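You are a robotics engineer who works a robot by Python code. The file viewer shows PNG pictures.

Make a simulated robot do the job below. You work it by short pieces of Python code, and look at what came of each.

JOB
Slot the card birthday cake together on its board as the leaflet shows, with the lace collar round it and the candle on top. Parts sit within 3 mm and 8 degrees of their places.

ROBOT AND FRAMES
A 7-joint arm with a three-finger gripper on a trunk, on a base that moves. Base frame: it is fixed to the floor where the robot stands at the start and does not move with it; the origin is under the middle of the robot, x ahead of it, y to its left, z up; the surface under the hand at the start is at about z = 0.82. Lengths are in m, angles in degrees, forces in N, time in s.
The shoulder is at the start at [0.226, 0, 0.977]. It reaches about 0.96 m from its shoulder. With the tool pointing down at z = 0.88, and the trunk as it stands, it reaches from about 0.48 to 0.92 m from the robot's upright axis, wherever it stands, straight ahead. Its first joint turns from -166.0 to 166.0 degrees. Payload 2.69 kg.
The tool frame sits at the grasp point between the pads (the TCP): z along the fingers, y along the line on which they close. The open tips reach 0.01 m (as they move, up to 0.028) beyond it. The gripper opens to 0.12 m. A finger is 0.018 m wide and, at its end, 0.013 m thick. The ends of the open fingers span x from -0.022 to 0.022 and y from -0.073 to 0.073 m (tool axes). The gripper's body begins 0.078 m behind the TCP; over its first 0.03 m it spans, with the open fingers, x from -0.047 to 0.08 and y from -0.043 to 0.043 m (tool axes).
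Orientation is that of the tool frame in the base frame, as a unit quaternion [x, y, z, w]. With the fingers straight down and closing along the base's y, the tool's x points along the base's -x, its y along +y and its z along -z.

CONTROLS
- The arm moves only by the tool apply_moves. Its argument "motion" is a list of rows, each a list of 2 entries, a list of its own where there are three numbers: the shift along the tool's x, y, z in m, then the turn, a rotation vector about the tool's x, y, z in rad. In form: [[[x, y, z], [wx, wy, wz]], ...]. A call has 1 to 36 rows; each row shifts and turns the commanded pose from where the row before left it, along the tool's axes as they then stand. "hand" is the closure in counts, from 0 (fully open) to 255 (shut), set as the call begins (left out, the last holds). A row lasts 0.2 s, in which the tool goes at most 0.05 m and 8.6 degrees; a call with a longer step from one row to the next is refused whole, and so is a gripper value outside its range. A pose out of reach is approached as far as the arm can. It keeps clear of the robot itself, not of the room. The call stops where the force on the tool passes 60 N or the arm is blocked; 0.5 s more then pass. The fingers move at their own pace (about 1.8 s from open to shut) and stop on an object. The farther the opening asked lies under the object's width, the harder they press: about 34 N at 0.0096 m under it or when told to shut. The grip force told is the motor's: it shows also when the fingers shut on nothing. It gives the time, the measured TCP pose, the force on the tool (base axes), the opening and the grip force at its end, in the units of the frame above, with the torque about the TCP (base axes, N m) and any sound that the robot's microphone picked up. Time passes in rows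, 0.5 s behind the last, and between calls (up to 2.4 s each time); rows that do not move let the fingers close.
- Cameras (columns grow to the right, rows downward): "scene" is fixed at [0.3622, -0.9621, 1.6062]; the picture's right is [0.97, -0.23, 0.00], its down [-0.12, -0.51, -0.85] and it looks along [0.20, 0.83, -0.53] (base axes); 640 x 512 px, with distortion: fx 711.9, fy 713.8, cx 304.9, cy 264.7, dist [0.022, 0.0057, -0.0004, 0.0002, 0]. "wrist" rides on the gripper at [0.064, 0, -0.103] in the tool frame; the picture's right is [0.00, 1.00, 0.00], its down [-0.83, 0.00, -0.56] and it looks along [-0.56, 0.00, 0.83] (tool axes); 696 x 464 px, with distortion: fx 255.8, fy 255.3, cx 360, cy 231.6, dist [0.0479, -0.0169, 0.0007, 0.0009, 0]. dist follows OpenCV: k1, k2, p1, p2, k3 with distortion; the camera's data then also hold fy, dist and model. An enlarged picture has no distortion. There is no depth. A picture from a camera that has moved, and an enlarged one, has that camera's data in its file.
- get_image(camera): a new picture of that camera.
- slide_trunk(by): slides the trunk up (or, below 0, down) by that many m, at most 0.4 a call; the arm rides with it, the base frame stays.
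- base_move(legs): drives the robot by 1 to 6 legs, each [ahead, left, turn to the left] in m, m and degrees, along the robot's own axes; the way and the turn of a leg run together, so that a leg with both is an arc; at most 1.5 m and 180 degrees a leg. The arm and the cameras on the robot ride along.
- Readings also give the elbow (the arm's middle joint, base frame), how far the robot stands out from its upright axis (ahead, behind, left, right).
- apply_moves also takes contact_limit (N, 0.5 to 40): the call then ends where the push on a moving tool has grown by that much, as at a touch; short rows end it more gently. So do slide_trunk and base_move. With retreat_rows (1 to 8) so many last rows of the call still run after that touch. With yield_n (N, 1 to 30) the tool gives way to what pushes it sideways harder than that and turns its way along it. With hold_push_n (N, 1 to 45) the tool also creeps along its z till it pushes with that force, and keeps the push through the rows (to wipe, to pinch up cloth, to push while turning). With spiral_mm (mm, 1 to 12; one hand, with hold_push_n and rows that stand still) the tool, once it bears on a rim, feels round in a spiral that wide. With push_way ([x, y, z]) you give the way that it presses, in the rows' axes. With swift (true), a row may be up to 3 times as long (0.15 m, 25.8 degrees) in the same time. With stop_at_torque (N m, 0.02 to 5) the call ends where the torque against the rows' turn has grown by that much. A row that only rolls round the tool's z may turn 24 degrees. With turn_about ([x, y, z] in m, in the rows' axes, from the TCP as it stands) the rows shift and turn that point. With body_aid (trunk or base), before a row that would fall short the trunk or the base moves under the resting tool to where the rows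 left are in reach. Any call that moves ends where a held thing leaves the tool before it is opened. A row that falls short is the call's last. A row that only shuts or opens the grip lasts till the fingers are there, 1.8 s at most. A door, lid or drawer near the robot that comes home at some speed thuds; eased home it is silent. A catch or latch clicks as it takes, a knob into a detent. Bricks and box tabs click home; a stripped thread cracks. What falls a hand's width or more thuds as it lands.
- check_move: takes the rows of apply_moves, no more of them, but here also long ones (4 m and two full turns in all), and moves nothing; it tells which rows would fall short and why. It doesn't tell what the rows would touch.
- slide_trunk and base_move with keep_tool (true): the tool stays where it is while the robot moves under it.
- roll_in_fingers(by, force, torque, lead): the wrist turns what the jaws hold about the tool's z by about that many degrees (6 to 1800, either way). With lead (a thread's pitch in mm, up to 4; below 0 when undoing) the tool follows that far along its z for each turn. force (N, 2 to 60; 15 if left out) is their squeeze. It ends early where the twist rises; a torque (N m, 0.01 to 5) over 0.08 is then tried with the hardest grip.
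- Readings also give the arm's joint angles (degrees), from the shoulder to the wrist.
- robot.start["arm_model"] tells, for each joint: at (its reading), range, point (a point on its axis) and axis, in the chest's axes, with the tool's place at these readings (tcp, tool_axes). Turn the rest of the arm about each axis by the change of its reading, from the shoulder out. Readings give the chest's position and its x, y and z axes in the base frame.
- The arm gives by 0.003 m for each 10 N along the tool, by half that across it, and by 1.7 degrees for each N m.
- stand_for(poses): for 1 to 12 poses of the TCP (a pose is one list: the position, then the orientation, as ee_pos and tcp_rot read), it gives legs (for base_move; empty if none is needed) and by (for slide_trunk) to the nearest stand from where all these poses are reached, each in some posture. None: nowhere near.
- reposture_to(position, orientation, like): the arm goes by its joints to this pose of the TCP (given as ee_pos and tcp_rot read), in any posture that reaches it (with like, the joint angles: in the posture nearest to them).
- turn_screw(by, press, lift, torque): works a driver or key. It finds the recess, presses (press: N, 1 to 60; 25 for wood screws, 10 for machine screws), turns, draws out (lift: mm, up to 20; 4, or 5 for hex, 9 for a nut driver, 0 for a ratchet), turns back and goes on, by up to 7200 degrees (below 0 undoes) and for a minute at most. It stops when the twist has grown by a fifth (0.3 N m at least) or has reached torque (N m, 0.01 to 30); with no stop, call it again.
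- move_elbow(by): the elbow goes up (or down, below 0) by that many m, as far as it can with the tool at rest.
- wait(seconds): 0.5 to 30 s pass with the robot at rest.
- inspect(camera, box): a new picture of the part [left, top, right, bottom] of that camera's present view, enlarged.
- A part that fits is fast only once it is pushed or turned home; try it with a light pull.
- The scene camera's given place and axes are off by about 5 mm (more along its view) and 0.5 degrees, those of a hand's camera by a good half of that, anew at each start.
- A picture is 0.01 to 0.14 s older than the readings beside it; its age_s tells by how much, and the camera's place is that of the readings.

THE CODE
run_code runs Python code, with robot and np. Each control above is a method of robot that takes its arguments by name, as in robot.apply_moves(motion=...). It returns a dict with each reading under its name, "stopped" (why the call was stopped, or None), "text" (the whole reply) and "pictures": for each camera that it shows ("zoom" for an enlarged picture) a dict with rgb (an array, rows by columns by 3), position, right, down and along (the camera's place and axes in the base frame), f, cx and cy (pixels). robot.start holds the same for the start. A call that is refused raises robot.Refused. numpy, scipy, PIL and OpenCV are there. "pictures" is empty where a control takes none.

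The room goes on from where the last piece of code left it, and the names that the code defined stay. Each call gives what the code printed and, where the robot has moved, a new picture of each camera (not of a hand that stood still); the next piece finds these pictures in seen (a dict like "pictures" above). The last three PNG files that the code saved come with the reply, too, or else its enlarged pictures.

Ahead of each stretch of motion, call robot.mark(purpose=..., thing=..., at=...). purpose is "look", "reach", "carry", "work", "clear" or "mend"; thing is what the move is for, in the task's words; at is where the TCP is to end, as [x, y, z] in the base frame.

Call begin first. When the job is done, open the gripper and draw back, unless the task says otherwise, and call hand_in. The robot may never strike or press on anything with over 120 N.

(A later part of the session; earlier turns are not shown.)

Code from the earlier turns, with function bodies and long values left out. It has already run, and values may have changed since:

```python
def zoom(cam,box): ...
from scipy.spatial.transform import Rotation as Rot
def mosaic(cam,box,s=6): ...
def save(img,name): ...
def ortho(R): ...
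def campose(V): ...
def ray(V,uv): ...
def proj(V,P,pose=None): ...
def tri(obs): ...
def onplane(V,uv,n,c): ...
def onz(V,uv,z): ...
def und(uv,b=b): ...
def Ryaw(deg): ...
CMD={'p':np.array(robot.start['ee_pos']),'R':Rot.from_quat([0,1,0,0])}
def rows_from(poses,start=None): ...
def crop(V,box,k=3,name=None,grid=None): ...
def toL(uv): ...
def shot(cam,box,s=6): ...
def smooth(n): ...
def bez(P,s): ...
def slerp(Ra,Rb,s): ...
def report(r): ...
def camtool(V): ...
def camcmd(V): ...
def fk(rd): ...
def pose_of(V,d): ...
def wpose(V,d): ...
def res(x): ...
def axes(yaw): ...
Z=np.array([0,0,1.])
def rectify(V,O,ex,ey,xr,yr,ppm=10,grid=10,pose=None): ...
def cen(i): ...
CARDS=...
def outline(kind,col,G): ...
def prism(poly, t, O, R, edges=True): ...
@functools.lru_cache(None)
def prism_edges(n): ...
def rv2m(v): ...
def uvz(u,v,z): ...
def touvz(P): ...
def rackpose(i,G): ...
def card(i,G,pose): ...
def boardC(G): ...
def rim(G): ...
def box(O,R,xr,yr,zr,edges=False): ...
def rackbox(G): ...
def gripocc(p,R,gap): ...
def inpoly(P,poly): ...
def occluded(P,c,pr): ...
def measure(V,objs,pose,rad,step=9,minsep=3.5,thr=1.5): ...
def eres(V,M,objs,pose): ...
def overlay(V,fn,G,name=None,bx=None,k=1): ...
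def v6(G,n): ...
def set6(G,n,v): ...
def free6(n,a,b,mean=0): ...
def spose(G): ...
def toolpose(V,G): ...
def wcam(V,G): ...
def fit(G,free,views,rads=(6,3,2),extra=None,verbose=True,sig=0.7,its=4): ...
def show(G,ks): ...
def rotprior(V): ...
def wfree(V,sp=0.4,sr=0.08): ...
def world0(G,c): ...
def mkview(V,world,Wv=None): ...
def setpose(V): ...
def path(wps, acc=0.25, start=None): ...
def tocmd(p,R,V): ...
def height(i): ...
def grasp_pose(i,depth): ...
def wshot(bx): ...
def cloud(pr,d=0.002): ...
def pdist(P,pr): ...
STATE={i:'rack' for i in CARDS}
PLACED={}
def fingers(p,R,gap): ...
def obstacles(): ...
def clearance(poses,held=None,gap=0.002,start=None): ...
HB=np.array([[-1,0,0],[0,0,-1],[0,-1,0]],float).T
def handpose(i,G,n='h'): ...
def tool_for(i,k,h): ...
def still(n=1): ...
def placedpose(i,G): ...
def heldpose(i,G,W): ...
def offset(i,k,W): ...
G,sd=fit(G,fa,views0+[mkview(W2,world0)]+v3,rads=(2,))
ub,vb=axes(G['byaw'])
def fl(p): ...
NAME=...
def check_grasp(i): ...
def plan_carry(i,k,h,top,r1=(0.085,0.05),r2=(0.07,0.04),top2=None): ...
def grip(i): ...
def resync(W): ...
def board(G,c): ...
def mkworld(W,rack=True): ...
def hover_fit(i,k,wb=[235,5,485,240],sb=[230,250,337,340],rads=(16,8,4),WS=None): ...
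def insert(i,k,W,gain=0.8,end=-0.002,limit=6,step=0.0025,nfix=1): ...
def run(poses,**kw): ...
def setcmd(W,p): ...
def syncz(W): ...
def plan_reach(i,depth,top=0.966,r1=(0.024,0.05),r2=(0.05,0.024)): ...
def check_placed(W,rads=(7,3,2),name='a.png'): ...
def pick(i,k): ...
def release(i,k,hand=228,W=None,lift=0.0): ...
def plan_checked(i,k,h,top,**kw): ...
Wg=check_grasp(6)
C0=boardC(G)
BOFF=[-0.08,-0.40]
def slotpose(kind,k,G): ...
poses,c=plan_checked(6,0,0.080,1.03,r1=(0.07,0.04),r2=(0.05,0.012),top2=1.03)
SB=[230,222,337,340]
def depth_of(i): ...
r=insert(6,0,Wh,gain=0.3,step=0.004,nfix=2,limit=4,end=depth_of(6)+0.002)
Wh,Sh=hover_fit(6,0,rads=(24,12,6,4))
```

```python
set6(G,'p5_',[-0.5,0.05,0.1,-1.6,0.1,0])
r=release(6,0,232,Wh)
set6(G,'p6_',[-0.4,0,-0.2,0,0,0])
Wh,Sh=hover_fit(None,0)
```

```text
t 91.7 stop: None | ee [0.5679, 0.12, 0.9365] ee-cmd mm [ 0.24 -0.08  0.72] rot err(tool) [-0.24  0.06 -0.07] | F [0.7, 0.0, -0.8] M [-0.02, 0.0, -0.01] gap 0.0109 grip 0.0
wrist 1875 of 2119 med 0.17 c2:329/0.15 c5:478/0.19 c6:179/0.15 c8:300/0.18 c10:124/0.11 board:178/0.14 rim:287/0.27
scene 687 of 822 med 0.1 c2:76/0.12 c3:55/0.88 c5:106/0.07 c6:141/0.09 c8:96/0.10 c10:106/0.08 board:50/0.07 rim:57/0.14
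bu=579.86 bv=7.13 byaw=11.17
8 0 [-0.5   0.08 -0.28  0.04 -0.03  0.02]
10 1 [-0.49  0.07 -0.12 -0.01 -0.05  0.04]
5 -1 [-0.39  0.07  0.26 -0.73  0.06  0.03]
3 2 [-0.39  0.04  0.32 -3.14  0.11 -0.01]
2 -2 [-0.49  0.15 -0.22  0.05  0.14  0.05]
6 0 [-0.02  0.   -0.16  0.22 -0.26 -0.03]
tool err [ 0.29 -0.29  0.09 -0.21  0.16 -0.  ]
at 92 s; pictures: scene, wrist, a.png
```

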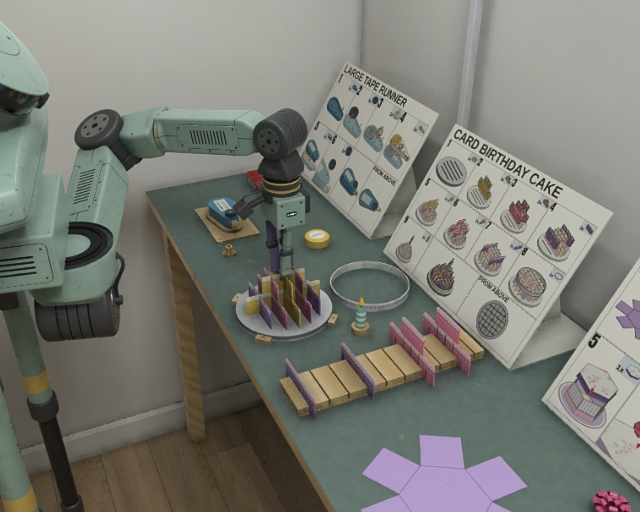

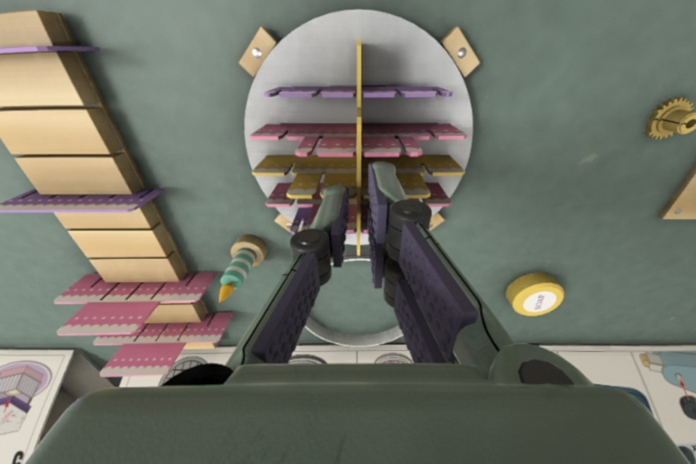

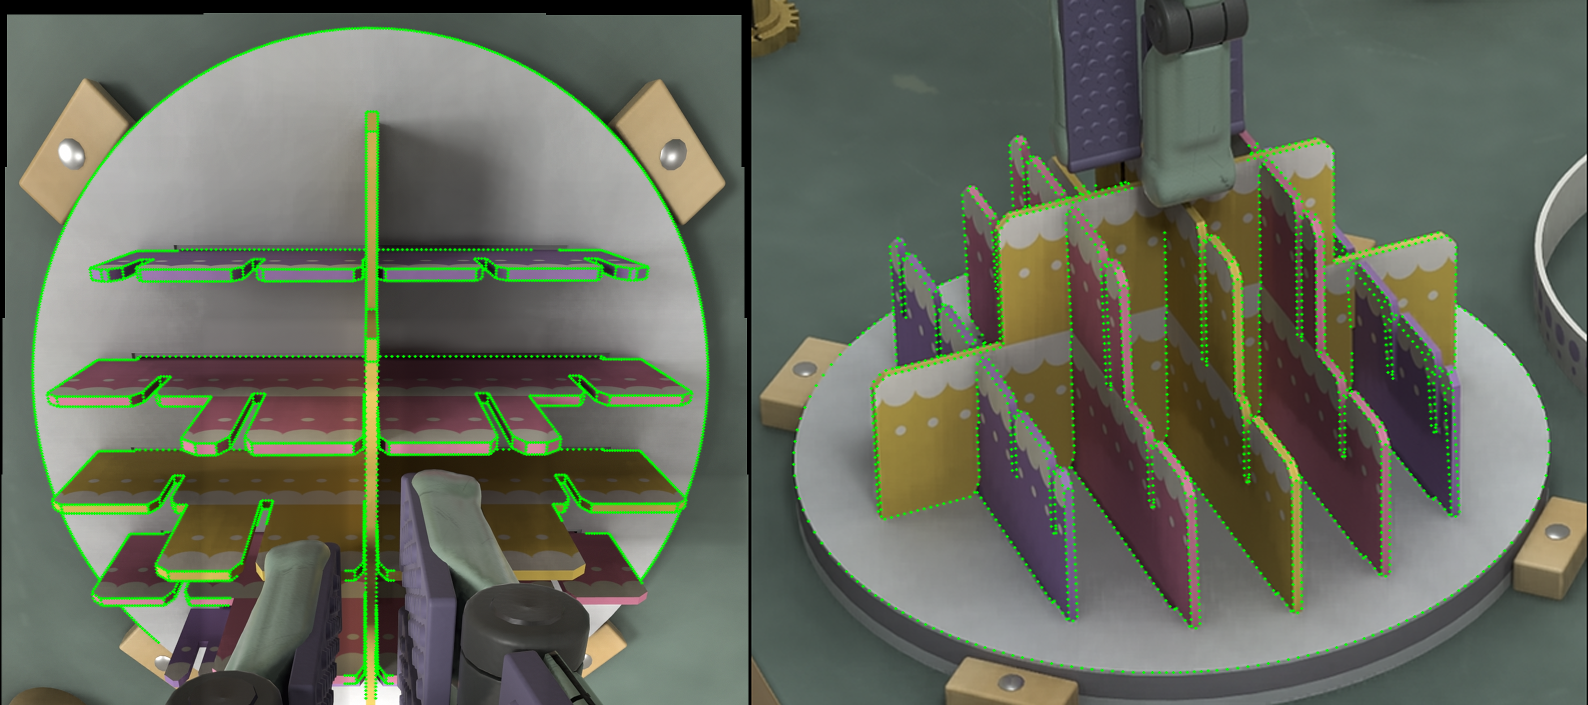

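```python
set6(G,'p3_',[-0.45,0.04,0.25,-0.3,0.1,0]);BOFF[:]=[-0.08,-0.47]
poses=plan_reach(7,0.008,top=0.962,r1=(0.018,0.05),r2=(0.05,0.024));c=clearance(poses[1:],None,0.0109,start=poses[1]);print(len(poses),c)
assert min(c.values())>2
robot.mark(purpose='reach',thing=NAME[7],at=fl(poses[-1][0]));r=run(poses);assert r['stopped'] is None
Wg=check_grasp(7);Sp=check_placed(Wg,rads=(4,3,2))
```

```text
22 {'c5': 15.6, 'c6': 16.0, 'c7': 4.4, 'c8': 15.5, 'c10': 15.5}
t 96.5 stop: None | ee [0.7446, -0.079, 0.9165] ee-cmd mm [ 0.89 -0.63 -0.95] rot err(tool) [-0.23 -0.1   0.18] | F [-0.5, 0.3, 0.4] M [0.0, 0.0, 0.02] gap 0.0109 grip 0.2
wrist 318 of 329 med 0.27 c7:208/0.20 c9:110/1.20
err [ 0.71 -1.33  0.3  -0.2  -0.74  0.06] card top in tool [-1.18  0.36 20.32] foot [-0.21  0.09 95.39]
scene 774 of 912 med 0.07 c2:76/0.06 c3:67/0.07 c5:106/0.07 c6:162/0.07 c8:130/0.08 c10:126/0.07 board:50/0.09 rim:57/0.15
8 0 [-0.51  0.08 -0.27 -0.01 -0.01  0.02]
10 1 [-0.5   0.05 -0.12 -0.05 -0.03  0.03]
5 -1 [-0.4   0.06  0.26 -0.7   0.05  0.02]
3 2 [-0.42  0.07  0.23  0.02  0.08 -0.02]
2 -2 [-0.52  0.12 -0.18 -0.05  0.13  0.06]
6 0 [-0.02  0.09 -0.16  0.27 -0.27 -0.01]
at 97 s; pictures: scene, wrist, a.png
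```

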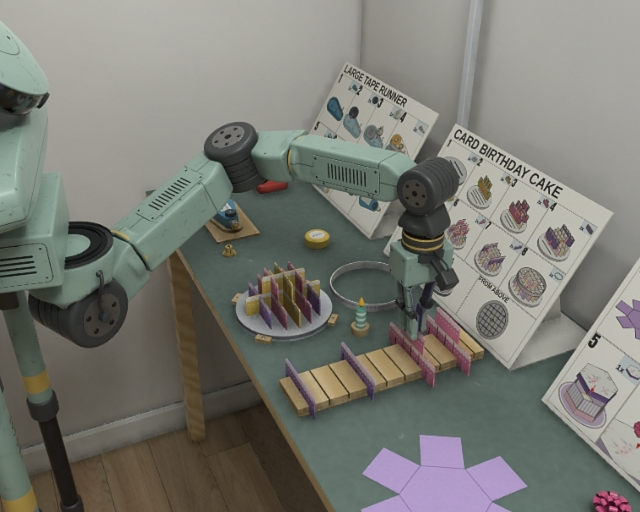

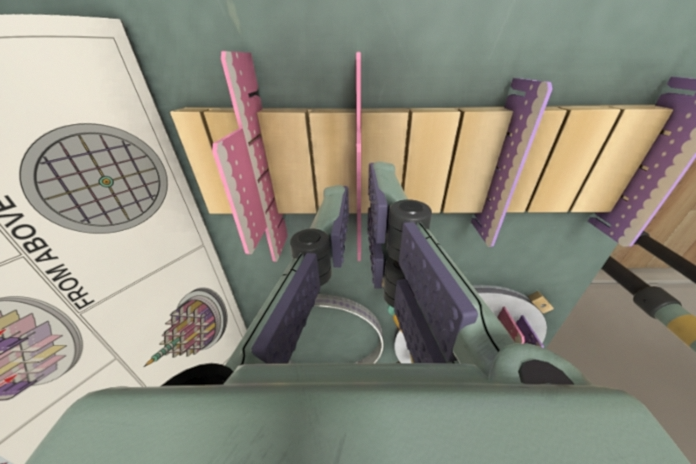

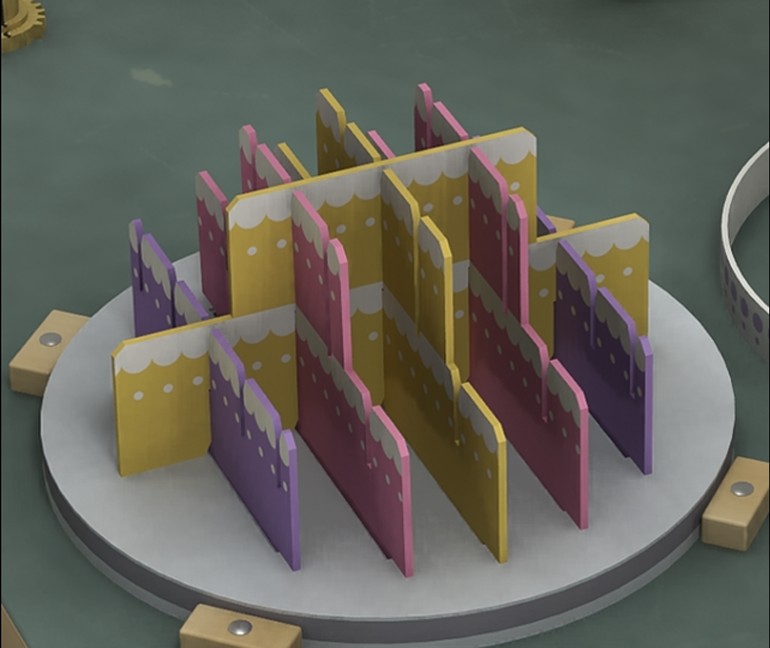

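```python
def check_grasp(i,bx=[200,30,570,250]):
    W=wshot(bx);w=mkworld(W)
    g,sd=fit(G,wfree(W,1,.01),[mkview(W,w)],rads=(20,10,5),verbose=False);G.update(g)
    g,sd=fit(G,wfree(W,2,.1),[mkview(W,w)],rads=(4,3,2));G.update(g)
    p,R=toolpose(W,G);O,Rc=rackpose(i,G);print('err',v6(G,W['id']).round(2),'card top in tool',((O+Z*height(i)-p)@R*1e3).round(2),'foot',((O-p)@R*1e3).round(2))
    o=(O-p)@R*1e3;set6(G,'h%d_'%i,[o[0],-0.05,o[2],0.1,np.degrees(Rot.from_matrix(R.T@Rc@HB.T).as_rotvec())[1],0]);assert abs(o[1])<1.3;return W
Wg=check_grasp(7)
poses,c=plan_checked(7,-1,0.080,1.03,r1=(0.07,0.04),r2=(0.05,0.012),top2=1.03);assert c>4.5
pick(7,-1)
r=run(poses+poses[-1:]);assert r['stopped'] is None
Wh,Sh=hover_fit(7,-1,wb=[235,5,440,200],sb=SB)
```

```text
wrist 979 of 1023 med 0.15 c4:253/0.10 c7:258/0.25 c9:468/0.14
err [ 0.61 -0.97 -0.61 -0.1  -0.14  0.13] card top in tool [-1.02  0.38 19.39] foot [-0.84  0.26 94.47]
26 {'c5': 5.5, 'c8': 5.6, 'c10': 5.6}
t 97.1 stop: None | ee [0.7444, -0.0796, 0.9178] ee-cmd mm [ 0.69 -1.23  0.35] rot err(tool) [-0.15 -0.18  0.02] | F [-0.2, 0.0, -0.6] M [0.0, 0.01, -0.01] gap 0.002 grip 17.0
t 98.5 stop: None | ee [0.7455, -0.0796, 0.9372] ee-cmd mm [ 1.79 -1.23  1.75] rot err(tool) [-0.23 -0.1   0.18] | F [-0.5, 0.4, -0.5] M [0.0, -0.01, 0.03] gap 0.002 grip 30.9
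t 104.0 stop: None | ee [0.5607, 0.1444, 1.005] ee-cmd mm [-0.86  1.04  0.17] rot err(tool) [-0.01  0.12  0.15] | F [0.0, 0.4, -0.6] M [-0.04, 0.01, -0.01] gap 0.002 grip 30.5
wrist 1844 of 1888 med 0.14 c2:199/0.13 c3:89/0.15 c5:279/0.11 c6:228/0.07 c7:149/0.20 c8:279/0.14 c10:190/0.19 board:199/0.11 rim:232/0.21
scene 932 of 1200 med 0.1 c2:76/0.09 c3:67/0.09 c5:106/0.10 c6:162/0.09 c7:161/0.09 c8:127/0.09 c10:126/0.11 board:50/0.13 rim:57/0.18
bu=579.84 bv=7.14 byaw=11.16
8 0 [-0.48  0.06 -0.25  0.04 -0.    0.02]
10 1 [-0.47  0.05 -0.1   0.02 -0.03  0.02]
5 -1 [-0.38  0.04  0.23 -0.64  0.05  0.04]
3 2 [-0.28  0.09  0.31  0.    0.09 -0.01]
2 -2 [-0.51  0.1  -0.2  -0.    0.14  0.05]
6 0 [ 0.01  0.03 -0.22  0.2  -0.24 -0.01]
tool err [ 0.32  0.23 -0.39 -0.09  0.1   0.16] in hand [-0.81  0.28 95.33 -0.15  0.01 -0.02]
card vs slot: along,up,across mm [ 0.18 78.76 -0.64]  lean,yaw,pitch deg [ 0.33 -0.13  0.03]
at 104 s; pictures: scene, wrist, a.png
```

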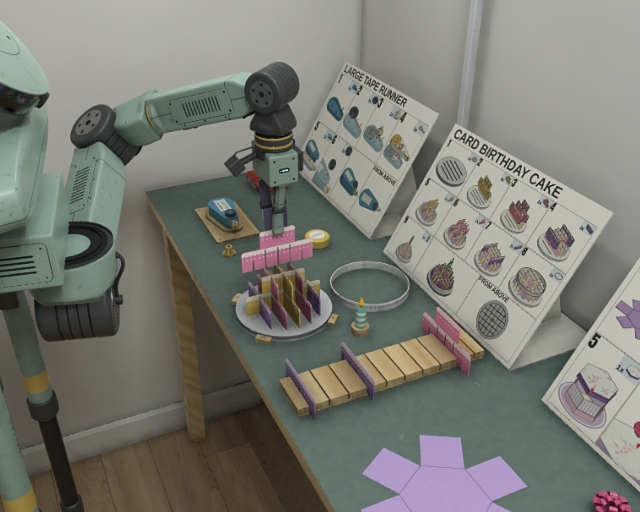

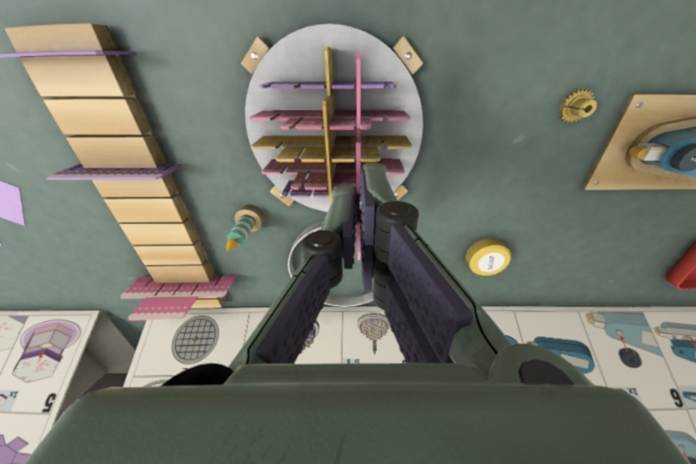

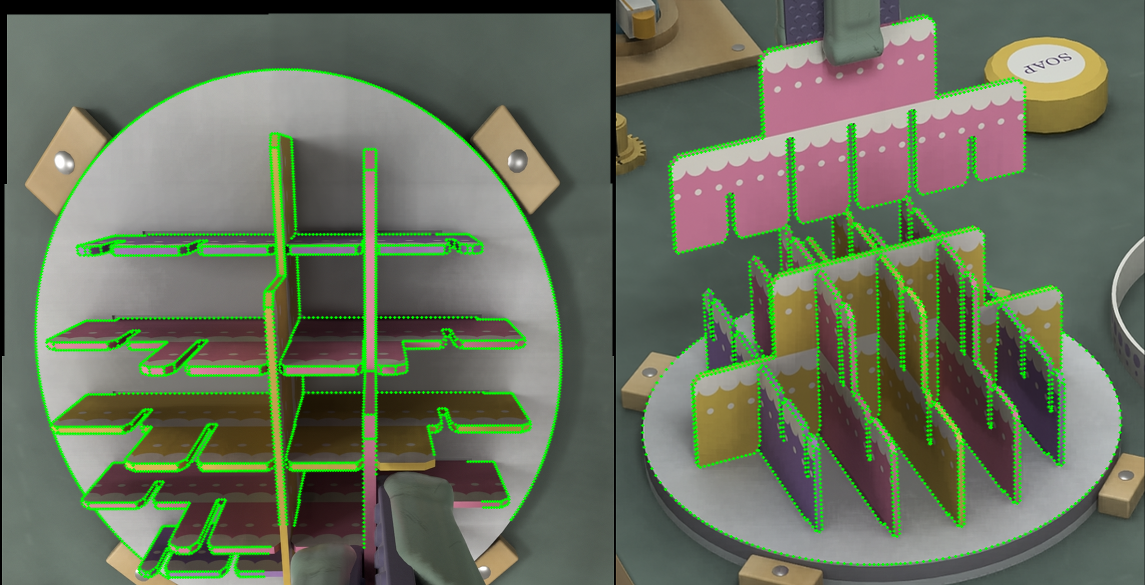

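```python
robot.mark(purpose='work',thing=NAME[7],at=fl(tool_for(7,-1,depth_of(7)+0.002)[0]))
r=insert(7,-1,Wh,gain=0.6,step=0.004,nfix=2,limit=4,end=depth_of(7)+0.002);assert r['stopped'] is None and abs(r['contact_force'][2])<2.5
r=release(7,-1,232,Wh)
set6(G,'p7_',[0,0,0,0,0,0])
Wh,Sh=hover_fit(None,0,wb=[205,5,455,240])
```

```text
t 108.0 stop: None | ee [0.5628, 0.1448, 0.9387] ee-cmd mm [1.27 1.84 2.87] rot err(tool) [-0.01  0.12  0.15] | F [0.1, -0.1, 0.2] M [-0.03, -0.01, -0.01] gap 0.002 grip 30.7
t 108.6 stop: None | ee [0.5628, 0.145, 0.9387] ee-cmd mm [1.27 2.04 2.87] rot err(tool) [-0.01  0.12  0.15] | F [0.2, -0.4, -0.9] M [0.03, 0.0, -0.05] gap 0.0109 grip 0.0
wrist 2088 of 2351 med 0.18 c2:318/0.17 c3:28/0.07 c5:425/0.14 c6:254/0.13 c7:170/0.24 c8:314/0.16 c10:146/0.15 board:158/0.27 rim:275/0.27
scene 777 of 924 med 0.09 c2:72/0.06 c3:67/0.07 c5:101/0.15 c6:161/0.07 c7:63/0.08 c8:96/0.10 c10:115/0.11 board:49/0.08 rim:53/0.15
bu=579.85 bv=7.16 byaw=11.17
8 0 [-0.23  0.1   0.16  0.03 -0.16  0.09]
10 1 [-0.26  0.11  0.1   0.03 -0.17  0.09]
5 -1 [-0.16  0.12  0.33  0.02  0.01  0.12]
3 2 [-0.24  0.11  0.32 -0.04  0.04  0.07]
2 -2 [-0.05  0.14  0.03  0.93  0.22  0.07]
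6 0 [ 0.57  0.07 -0.18  0.08 -0.28 -0.01]
7 -1 [ 0.2   0.03 -0.41  0.06 -0.23 -0.05]
tool err [ 1.34  1.05  1.21 -0.1   0.06  0.14]
at 109 s; pictures: scene, wrist, a.png
```

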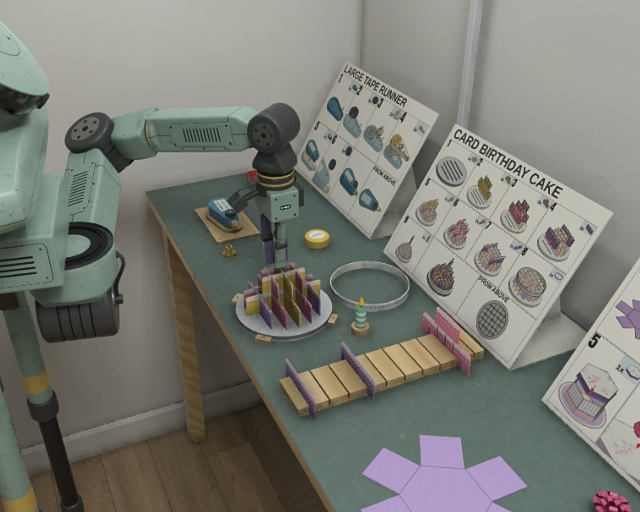

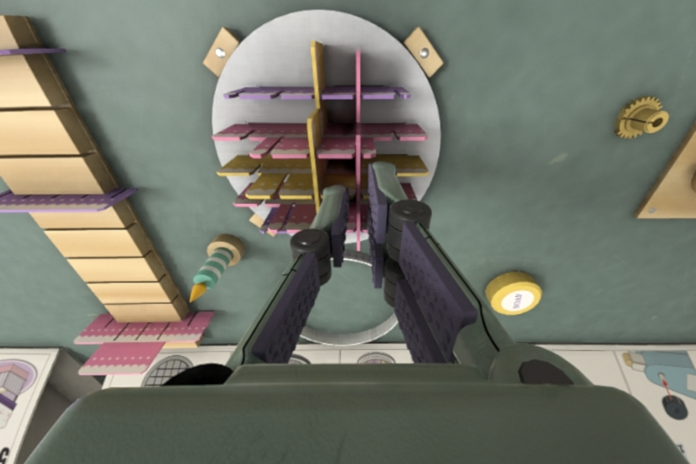

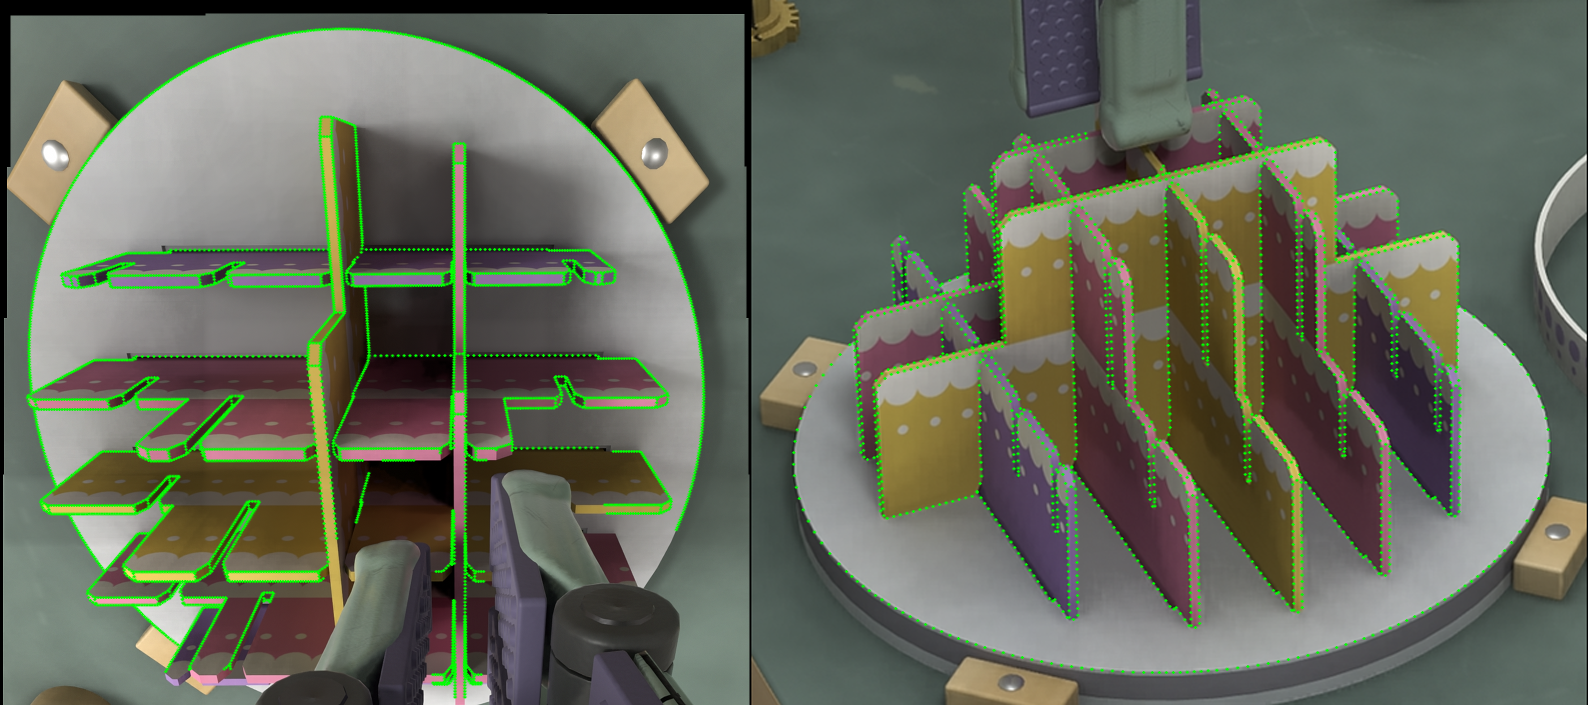

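```python
def update_boff():
    A=[j for j in PLACED if CARDS[j][0]=='A'];u=np.median([G['p%d_2'%j]+np.radians(G['p%d_3'%j])*20 for j in A]);v=np.median([G['p%d_0'%j] for j in A])
    for j in PLACED:
        if CARDS[j][0]=='B': G['p%d_0'%j]-=u-BOFF[0];G['p%d_2'%j]+=v-BOFF[1]
    BOFF[:]=[float(u),float(v)];print('BOFF',BOFF)
update_boff()
poses=plan_reach(9,0.009,top=0.962,r1=(0.018,0.05),r2=(0.05,0.024));c=clearance(poses[1:],None,0.0109,start=poses[1]);print(len(poses),c)
assert min(c.values())>2
robot.mark(purpose='reach',thing=NAME[9],at=fl(poses[-1][0]));r=run(poses);assert r['stopped'] is None
Wg=check_grasp(9,[300,30,696,250])
```

```text
BOFF [0.3039527828710858, -0.23263399899422652]
23 {'c5': 15.4, 'c6': 15.8, 'c7': 15.8, 'c8': 15.4, 'c9': 4.4, 'c10': 15.6}
t 113.7 stop: None | ee [0.8109, -0.0642, 0.9188] ee-cmd mm [0.47 0.94 2.35] rot err(tool) [-0.07 -0.09 -0.14] | F [0.1, 0.2, -0.2] M [-0.02, 0.04, 0.0] gap 0.0109 grip 0.0
wrist 664 of 769 med 0.12 c1:75/0.08 c4:325/0.09 c9:264/0.22
err [ 0.16 -0.15  1.06 -0.1  -0.08 -0.12] card top in tool [-0.15  0.09 20.06] foot [-0.03 -0.04 95.14]
at 114 s; pictures: scene, wrist, 702_zoom.png, 703_zoom.png, 704_zoom.png
```

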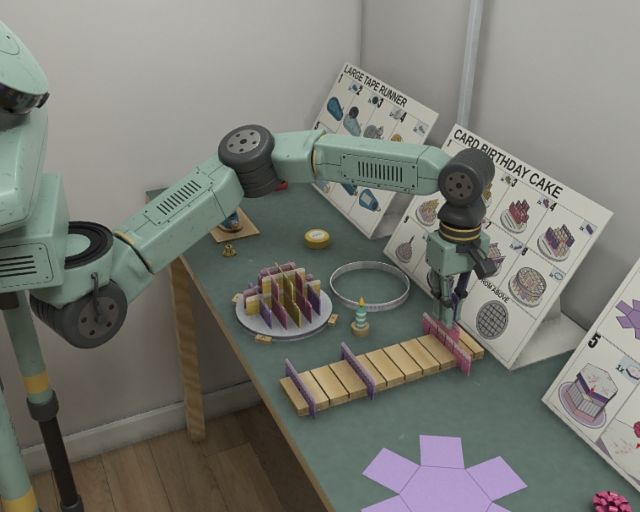

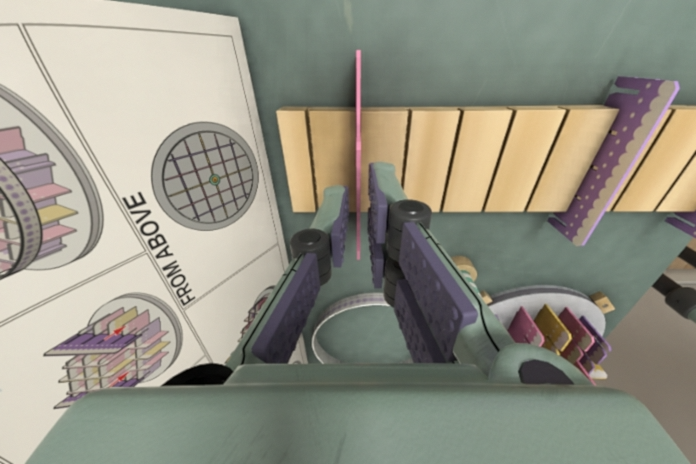

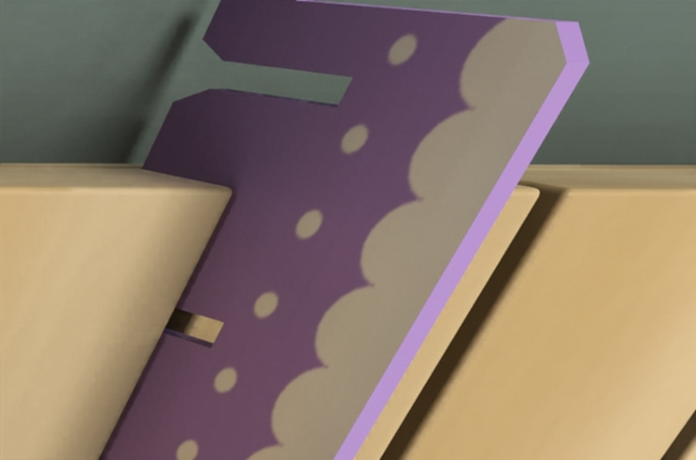

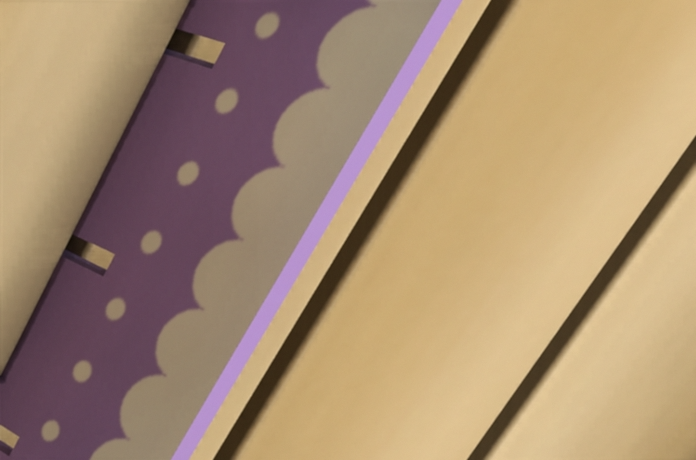

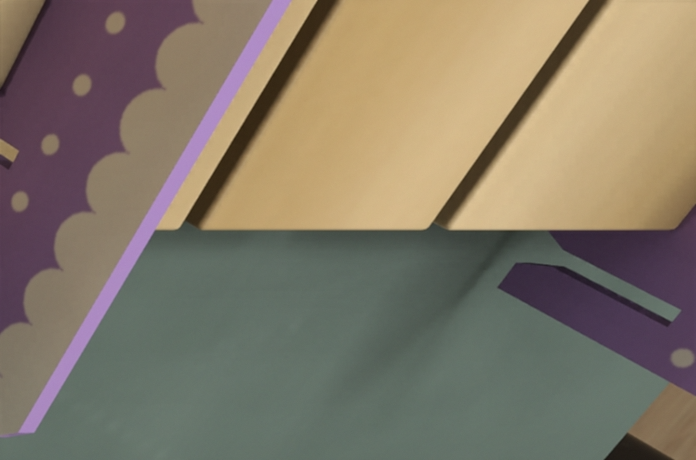

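```python
poses,c=plan_checked(9,1,0.080,1.022,r1=(0.07,0.06),r2=(0.05,0.012),top2=1.03);assert c>4.5
pick(9,1)
r=run(poses+poses[-1:]);assert r['stopped'] is None
Wh,Sh=hover_fit(9,1,wb=[280,5,485,200],sb=SB)
```

```text
25 {'c5': 5.6, 'c8': 5.6, 'c10': 5.5}
t 114.2 stop: None | ee [0.8109, -0.0642, 0.9187] ee-cmd mm [0.47 0.94 2.25] rot err(tool) [-0.07 -0.09 -0.14] | F [-0.6, 0.0, 0.0] M [0.02, -0.02, 0.0] gap 0.0021 grip 14.5
t 115.7 stop: None | ee [0.8112, -0.0645, 0.9356] ee-cmd mm [0.77 0.64 1.15] rot err(tool) [-0.07 -0.09 -0.14] | F [0.0, 0.3, 0.0] M [0.0, 0.0, 0.01] gap 0.0021 grip 30.4
t 121.1 stop: None | ee [0.5726, 0.0981, 1.008] ee-cmd mm [0.55 1.32 2.5 ] rot err(tool) [-0.26  0.28 -0.08] | F [-0.2, -0.4, -0.9] M [0.0, -0.02, -0.03] gap 0.0021 grip 30.2
wrist 1899 of 1967 med 0.13 c2:195/0.14 c3:45/0.14 c5:273/0.11 c6:186/0.12 c7:226/0.11 c8:246/0.14 c9:145/0.12 c10:163/0.10 board:178/0.16 rim:242/0.23
scene 810 of 1063 med 0.09 c2:69/0.07 c3:67/0.08 c5:72/0.09 c6:106/0.10 c7:39/0.08 c8:91/0.10 c9:166/0.09 c10:98/0.10 board:49/0.12 rim:53/0.19
bu=579.85 bv=7.13 byaw=11.18
8 0 [-0.2   0.12  0.13  0.07 -0.14  0.03]
10 1 [-0.27  0.12  0.16 -0.01 -0.21  0.03]
5 -1 [-0.13  0.11  0.33  0.05  0.01  0.03]
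3 2 [-0.26  0.13  0.34 -0.05 -0.01  0.04]
2 -2 [-0.    0.1   0.06  0.94  0.2   0.02]
6 0 [ 0.23  0.03 -0.02  0.01 -0.28 -0.  ]
7 -1 [-0.1  -0.01 -0.28  0.01 -0.21 -0.03]
tool err [ 0.8   0.65  0.17 -0.14  0.33  0.01] in hand [ 0.    0.17 94.87 -0.08  0.06  0.05]
card vs slot: along,up,across mm [ 0.34 80.44 -0.96]  lean,yaw,pitch deg [ 0.33 -0.06 -0.3 ]
at 121 s; pictures: scene, wrist, a.png
```

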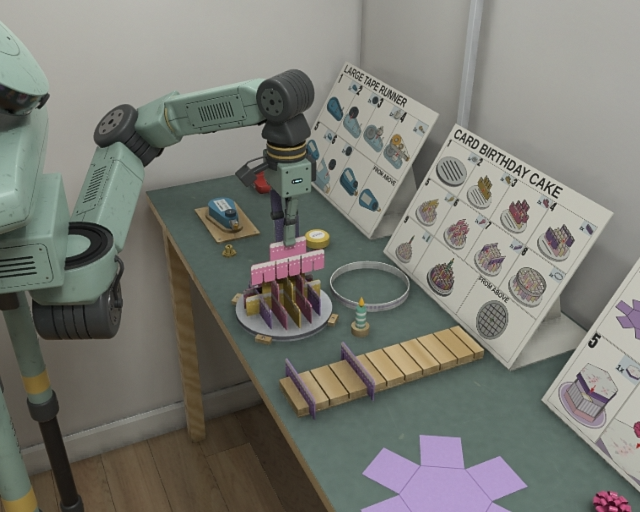

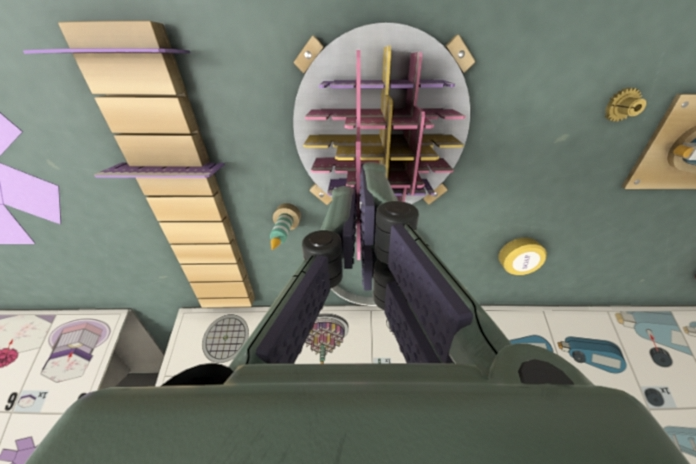

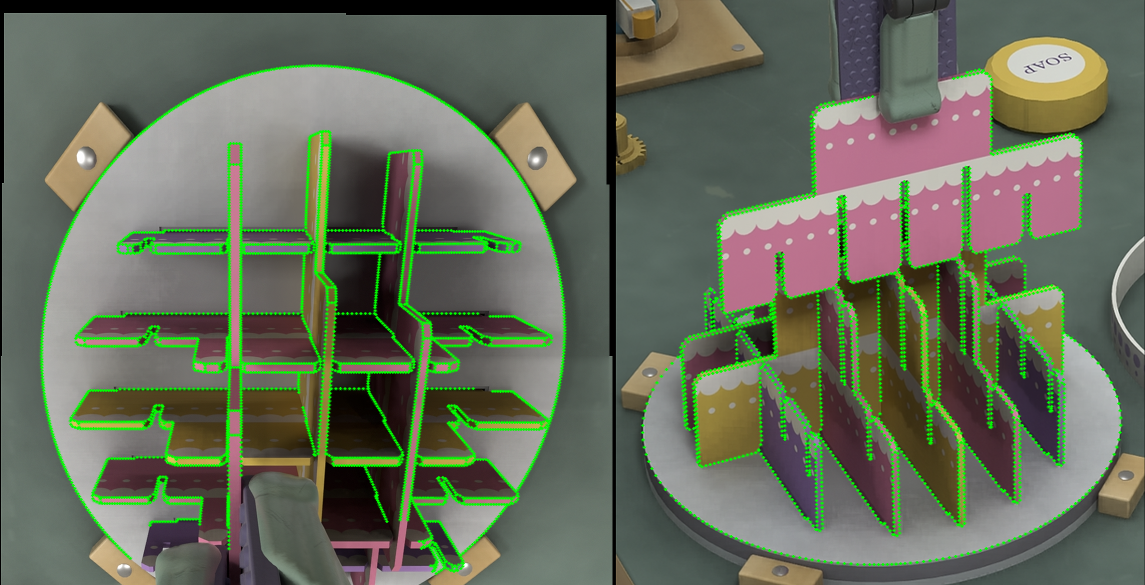

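```python
robot.mark(purpose='work',thing=NAME[9],at=fl(tool_for(9,1,depth_of(9)+0.002)[0]))
r=insert(9,1,Wh,gain=0.8,step=0.004,nfix=1,limit=4,end=depth_of(9)+0.002);assert r['stopped'] is None and abs(r['contact_force'][2])<2.5
r=release(9,1,232,Wh)
set6(G,'p9_',[0,0,0,0,0,0])
Wh,Sh=hover_fit(None,0,wb=[265,5,515,240])
```

```text
t 125.1 stop: None | ee [0.5724, 0.0964, 0.9369] ee-cmd mm [0.46 0.43 1.63] rot err(tool) [ 0.12 -0.14  0.04] | F [0.8, 0.9, -0.8] M [0.01, 0.0, 0.0] gap 0.0021 grip 30.7
t 125.7 stop: None | ee [0.5723, 0.0964, 0.937] ee-cmd mm [0.36 0.43 1.73] rot err(tool) [ 0.12 -0.14  0.04] | F [0.4, -0.2, -0.3] M [-0.01, -0.01, 0.02] gap 0.0106 grip 0.0
wrist 2079 of 2369 med 0.14 c2:304/0.12 c3:2/0.35 c5:398/0.14 c6:216/0.11 c7:262/0.12 c8:276/0.16 c9:154/0.19 c10:85/0.10 board:104/0.12 rim:278/0.27
scene 715 of 862 med 0.09 c2:73/0.08 c3:58/0.11 c5:99/0.09 c6:64/0.09 c7:49/0.09 c8:69/0.10 c9:141/0.11 c10:77/0.07 board:35/0.04 rim:50/0.13
bu=579.89 bv=7.07 byaw=11.17
8 0 [-0.51  0.07  0.32  0.33  0.01  0.  ]
10 1 [-0.51  0.1   0.36  0.22 -0.02  0.  ]
5 -1 [-0.52  0.03  0.32  0.28  0.01 -0.  ]
3 2 [-0.39  0.12  0.34  0.09  0.04  0.13]
2 -2 [-0.47  0.11  0.31  0.75 -0.02  0.04]
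6 0 [ 0.43  0.    0.01  0.11 -0.25  0.01]
7 -1 [ 0.43 -0.   -0.18  0.38 -0.17 -0.02]
9 1 [ 0.31  0.03  0.24 -0.01 -0.04 -0.02]
tool err [ 0.36  0.02  0.22  0.07 -0.1   0.01]
at 126 s; pictures: scene, wrist, a.png
```

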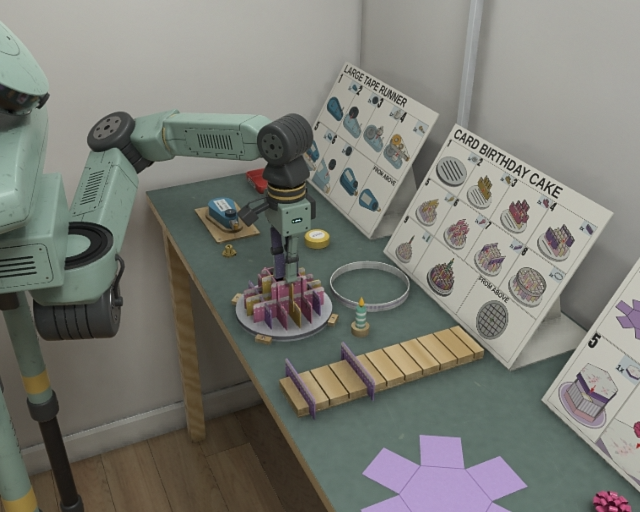

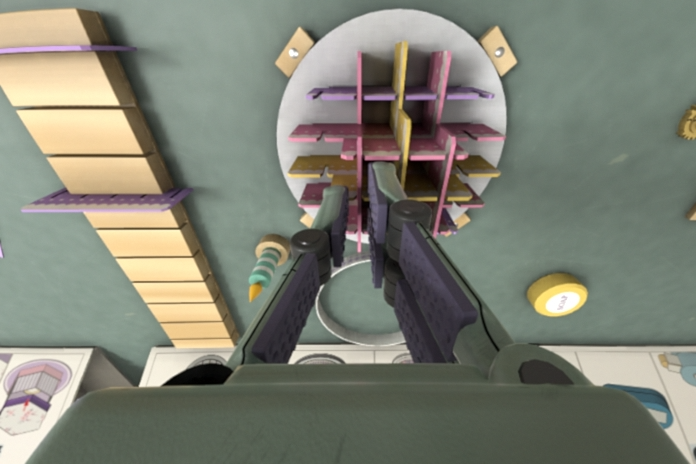

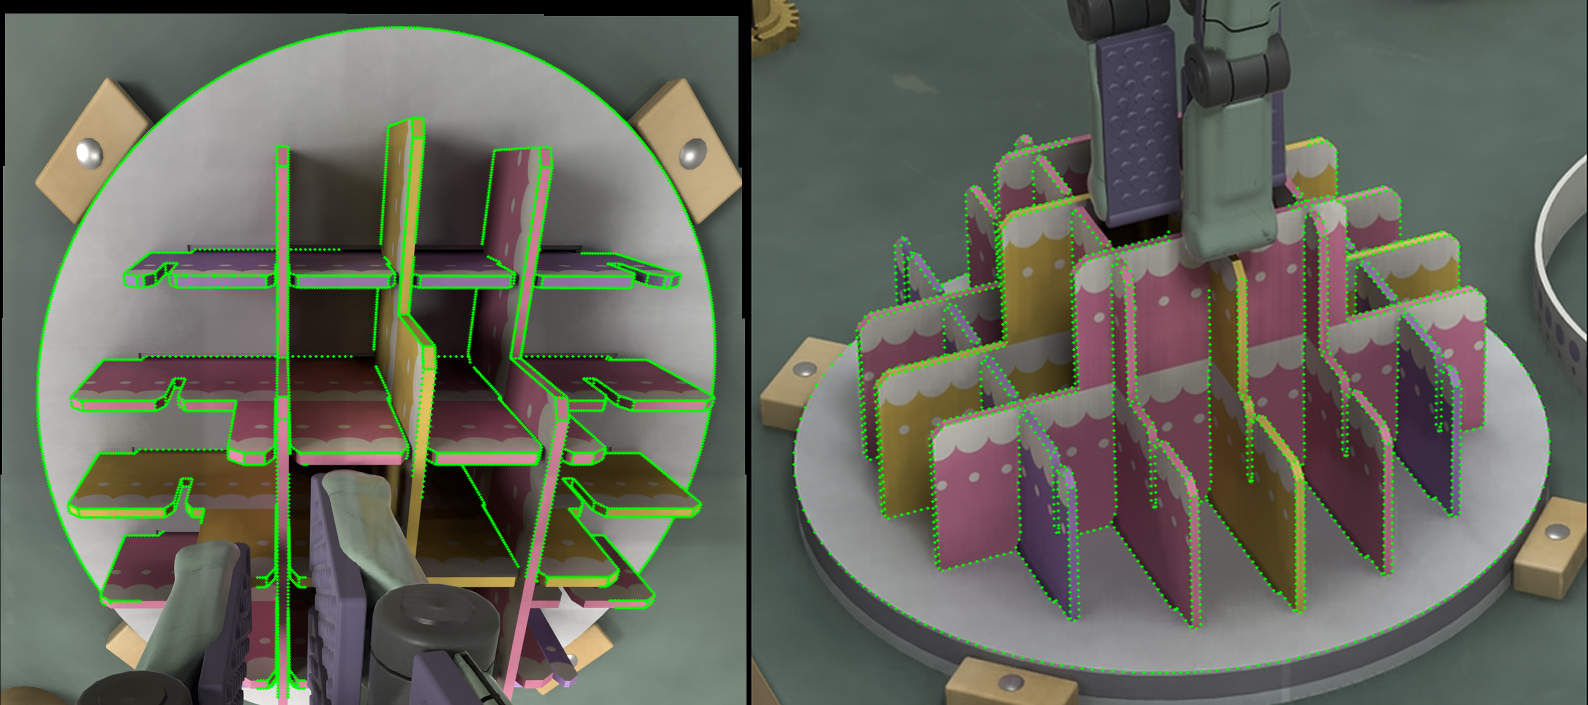

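```python
update_boff()
OFFS={1:0.040,4:0.040};FLIP={1}
def grasp_pose(i,depth):
    O,R=rackpose(i,G);return O+Z*(height(i)+0.028-depth)+R[:,0]*OFFS.get(i,0),Ryaw(90+G['ryaw'])
def handpose(i,G,n='h'):
    d=v6(G,'%s%d_'%(n,i));R=rv2m(d[3:])@HB
    return d[:3]*1e-3,(R@np.diag([-1,1,-1.]) if i in FLIP else R)
poses=plan_reach(1,0.010,top=0.958,r1=(0.015,0.04),r2=(0.06,0.055));c=clearance(poses[1:],None,0.0109,start=poses[1]);print(len(poses),c)
# dry run of the carry
keep=dict(CMD);CMD['p'],CMD['R']=poses[-1];set6(G,'h1_',[40,0,58.1,0,0,0])
pc,cc=plan_checked(1,2,0.045,0.948,r1=(0.035,0.03),r2=(0.02,0.002));CMD.update(keep)
print(robot.check_move(motion=rows_from(poses[::3]+poses[-1:]+pc+[tool_for(1,2,0.012)]))['text'])
STATE[1]='hand';print(clearance([tool_for(1,2,0.012)],None,0.0109,start=tool_for(1,2,0.05)));STATE[1]='rack'
assert min(c.values())>2
```

```text
BOFF [0.43073507101857555, -0.5055071716853218]
22 {'c1': 4.4, 'c5': 14.4, 'c6': 15.5, 'c8': 14.4, 'c9': 14.8, 'c10': 14.6}
22 {'c2': 5.5, 'c3': 5.7, 'c5': 5.7, 'c8': 5.0, 'c9': 9.0, 'c10': 5.6}
every row is in reach
{'c2': 1.9, 'c5': 2.0, 'c8': 17.2, 'c9': 4.6}
at 126 s; pictures: scene, wrist
```

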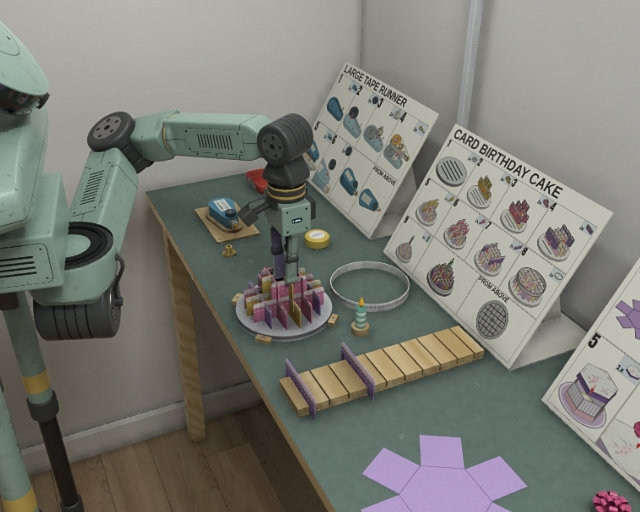

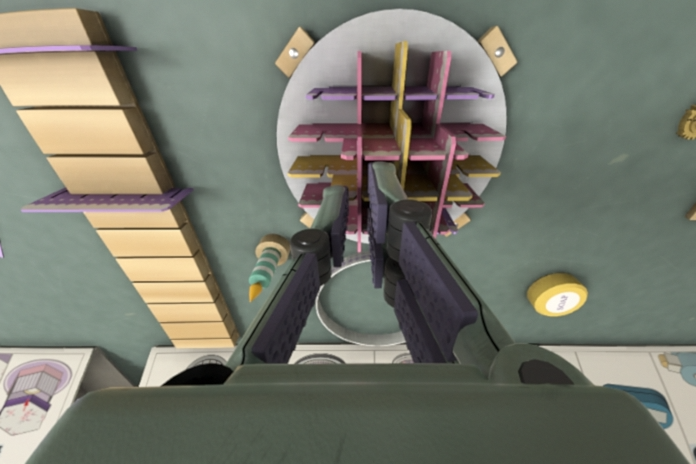

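```python
robot.mark(purpose='reach',thing=NAME[1],at=fl(poses[-1][0]));r=run(poses);assert r['stopped'] is None
Wg=check_grasp(1,[60,0,420,220])
def plan_side(i,k,h=0.045):
    STATE[i]='hand';st=(CMD['p']+Z*0.018,CMD['R']);ph,Rh=tool_for(i,k,h);out=slotpose('B',k,G)[1][:,2]*np.sign(k)
    poses=path([(np.r_[st[0][:2],0.955],None,(0.035,0.04),0.1),(ph+out*0.012+Z*0.026,Rh,(0.03,0.012),0.19),(ph+Z*0.007,None,0.005,0.06),(ph,None,0,0.03)],acc=0.2,start=st)
    c=clearance(poses,card(i,G,handpose(i,G)),start=st);STATE[i]='rack';print(len(poses),c);return poses,min(c.values())
poses,c=plan_side(1,2);print(robot.check_move(motion=rows_from(poses))['text'])
overlay(*mkview(Wg,mkworld(Wg)),G,'a.png',None,0.5);
```

```text
t 130.6 stop: None | ee [0.5359, -0.0777, 0.8812] ee-cmd mm [0.1  1.12 0.75] rot err(tool) [-0.22 -0.27  0.02] | F [0.2, 0.7, 0.4] M [0.02, 0.01, 0.02] gap 0.0106 grip 0.1
wrist 389 of 405 med 0.16 c1:134/0.14 c4:255/0.18
err [ 0.22  0.75 -1.14 -0.23 -0.21  0.14] card top in tool [40.75  0.2  16.7 ] foot [40.9   0.03 56.78]
22 {'c2': 5.5, 'c3': 5.7, 'c5': 5.7, 'c8': 5.0, 'c9': 9.0, 'c10': 5.6}
every row is in reach
at 131 s; pictures: scene, wrist, a.png
```

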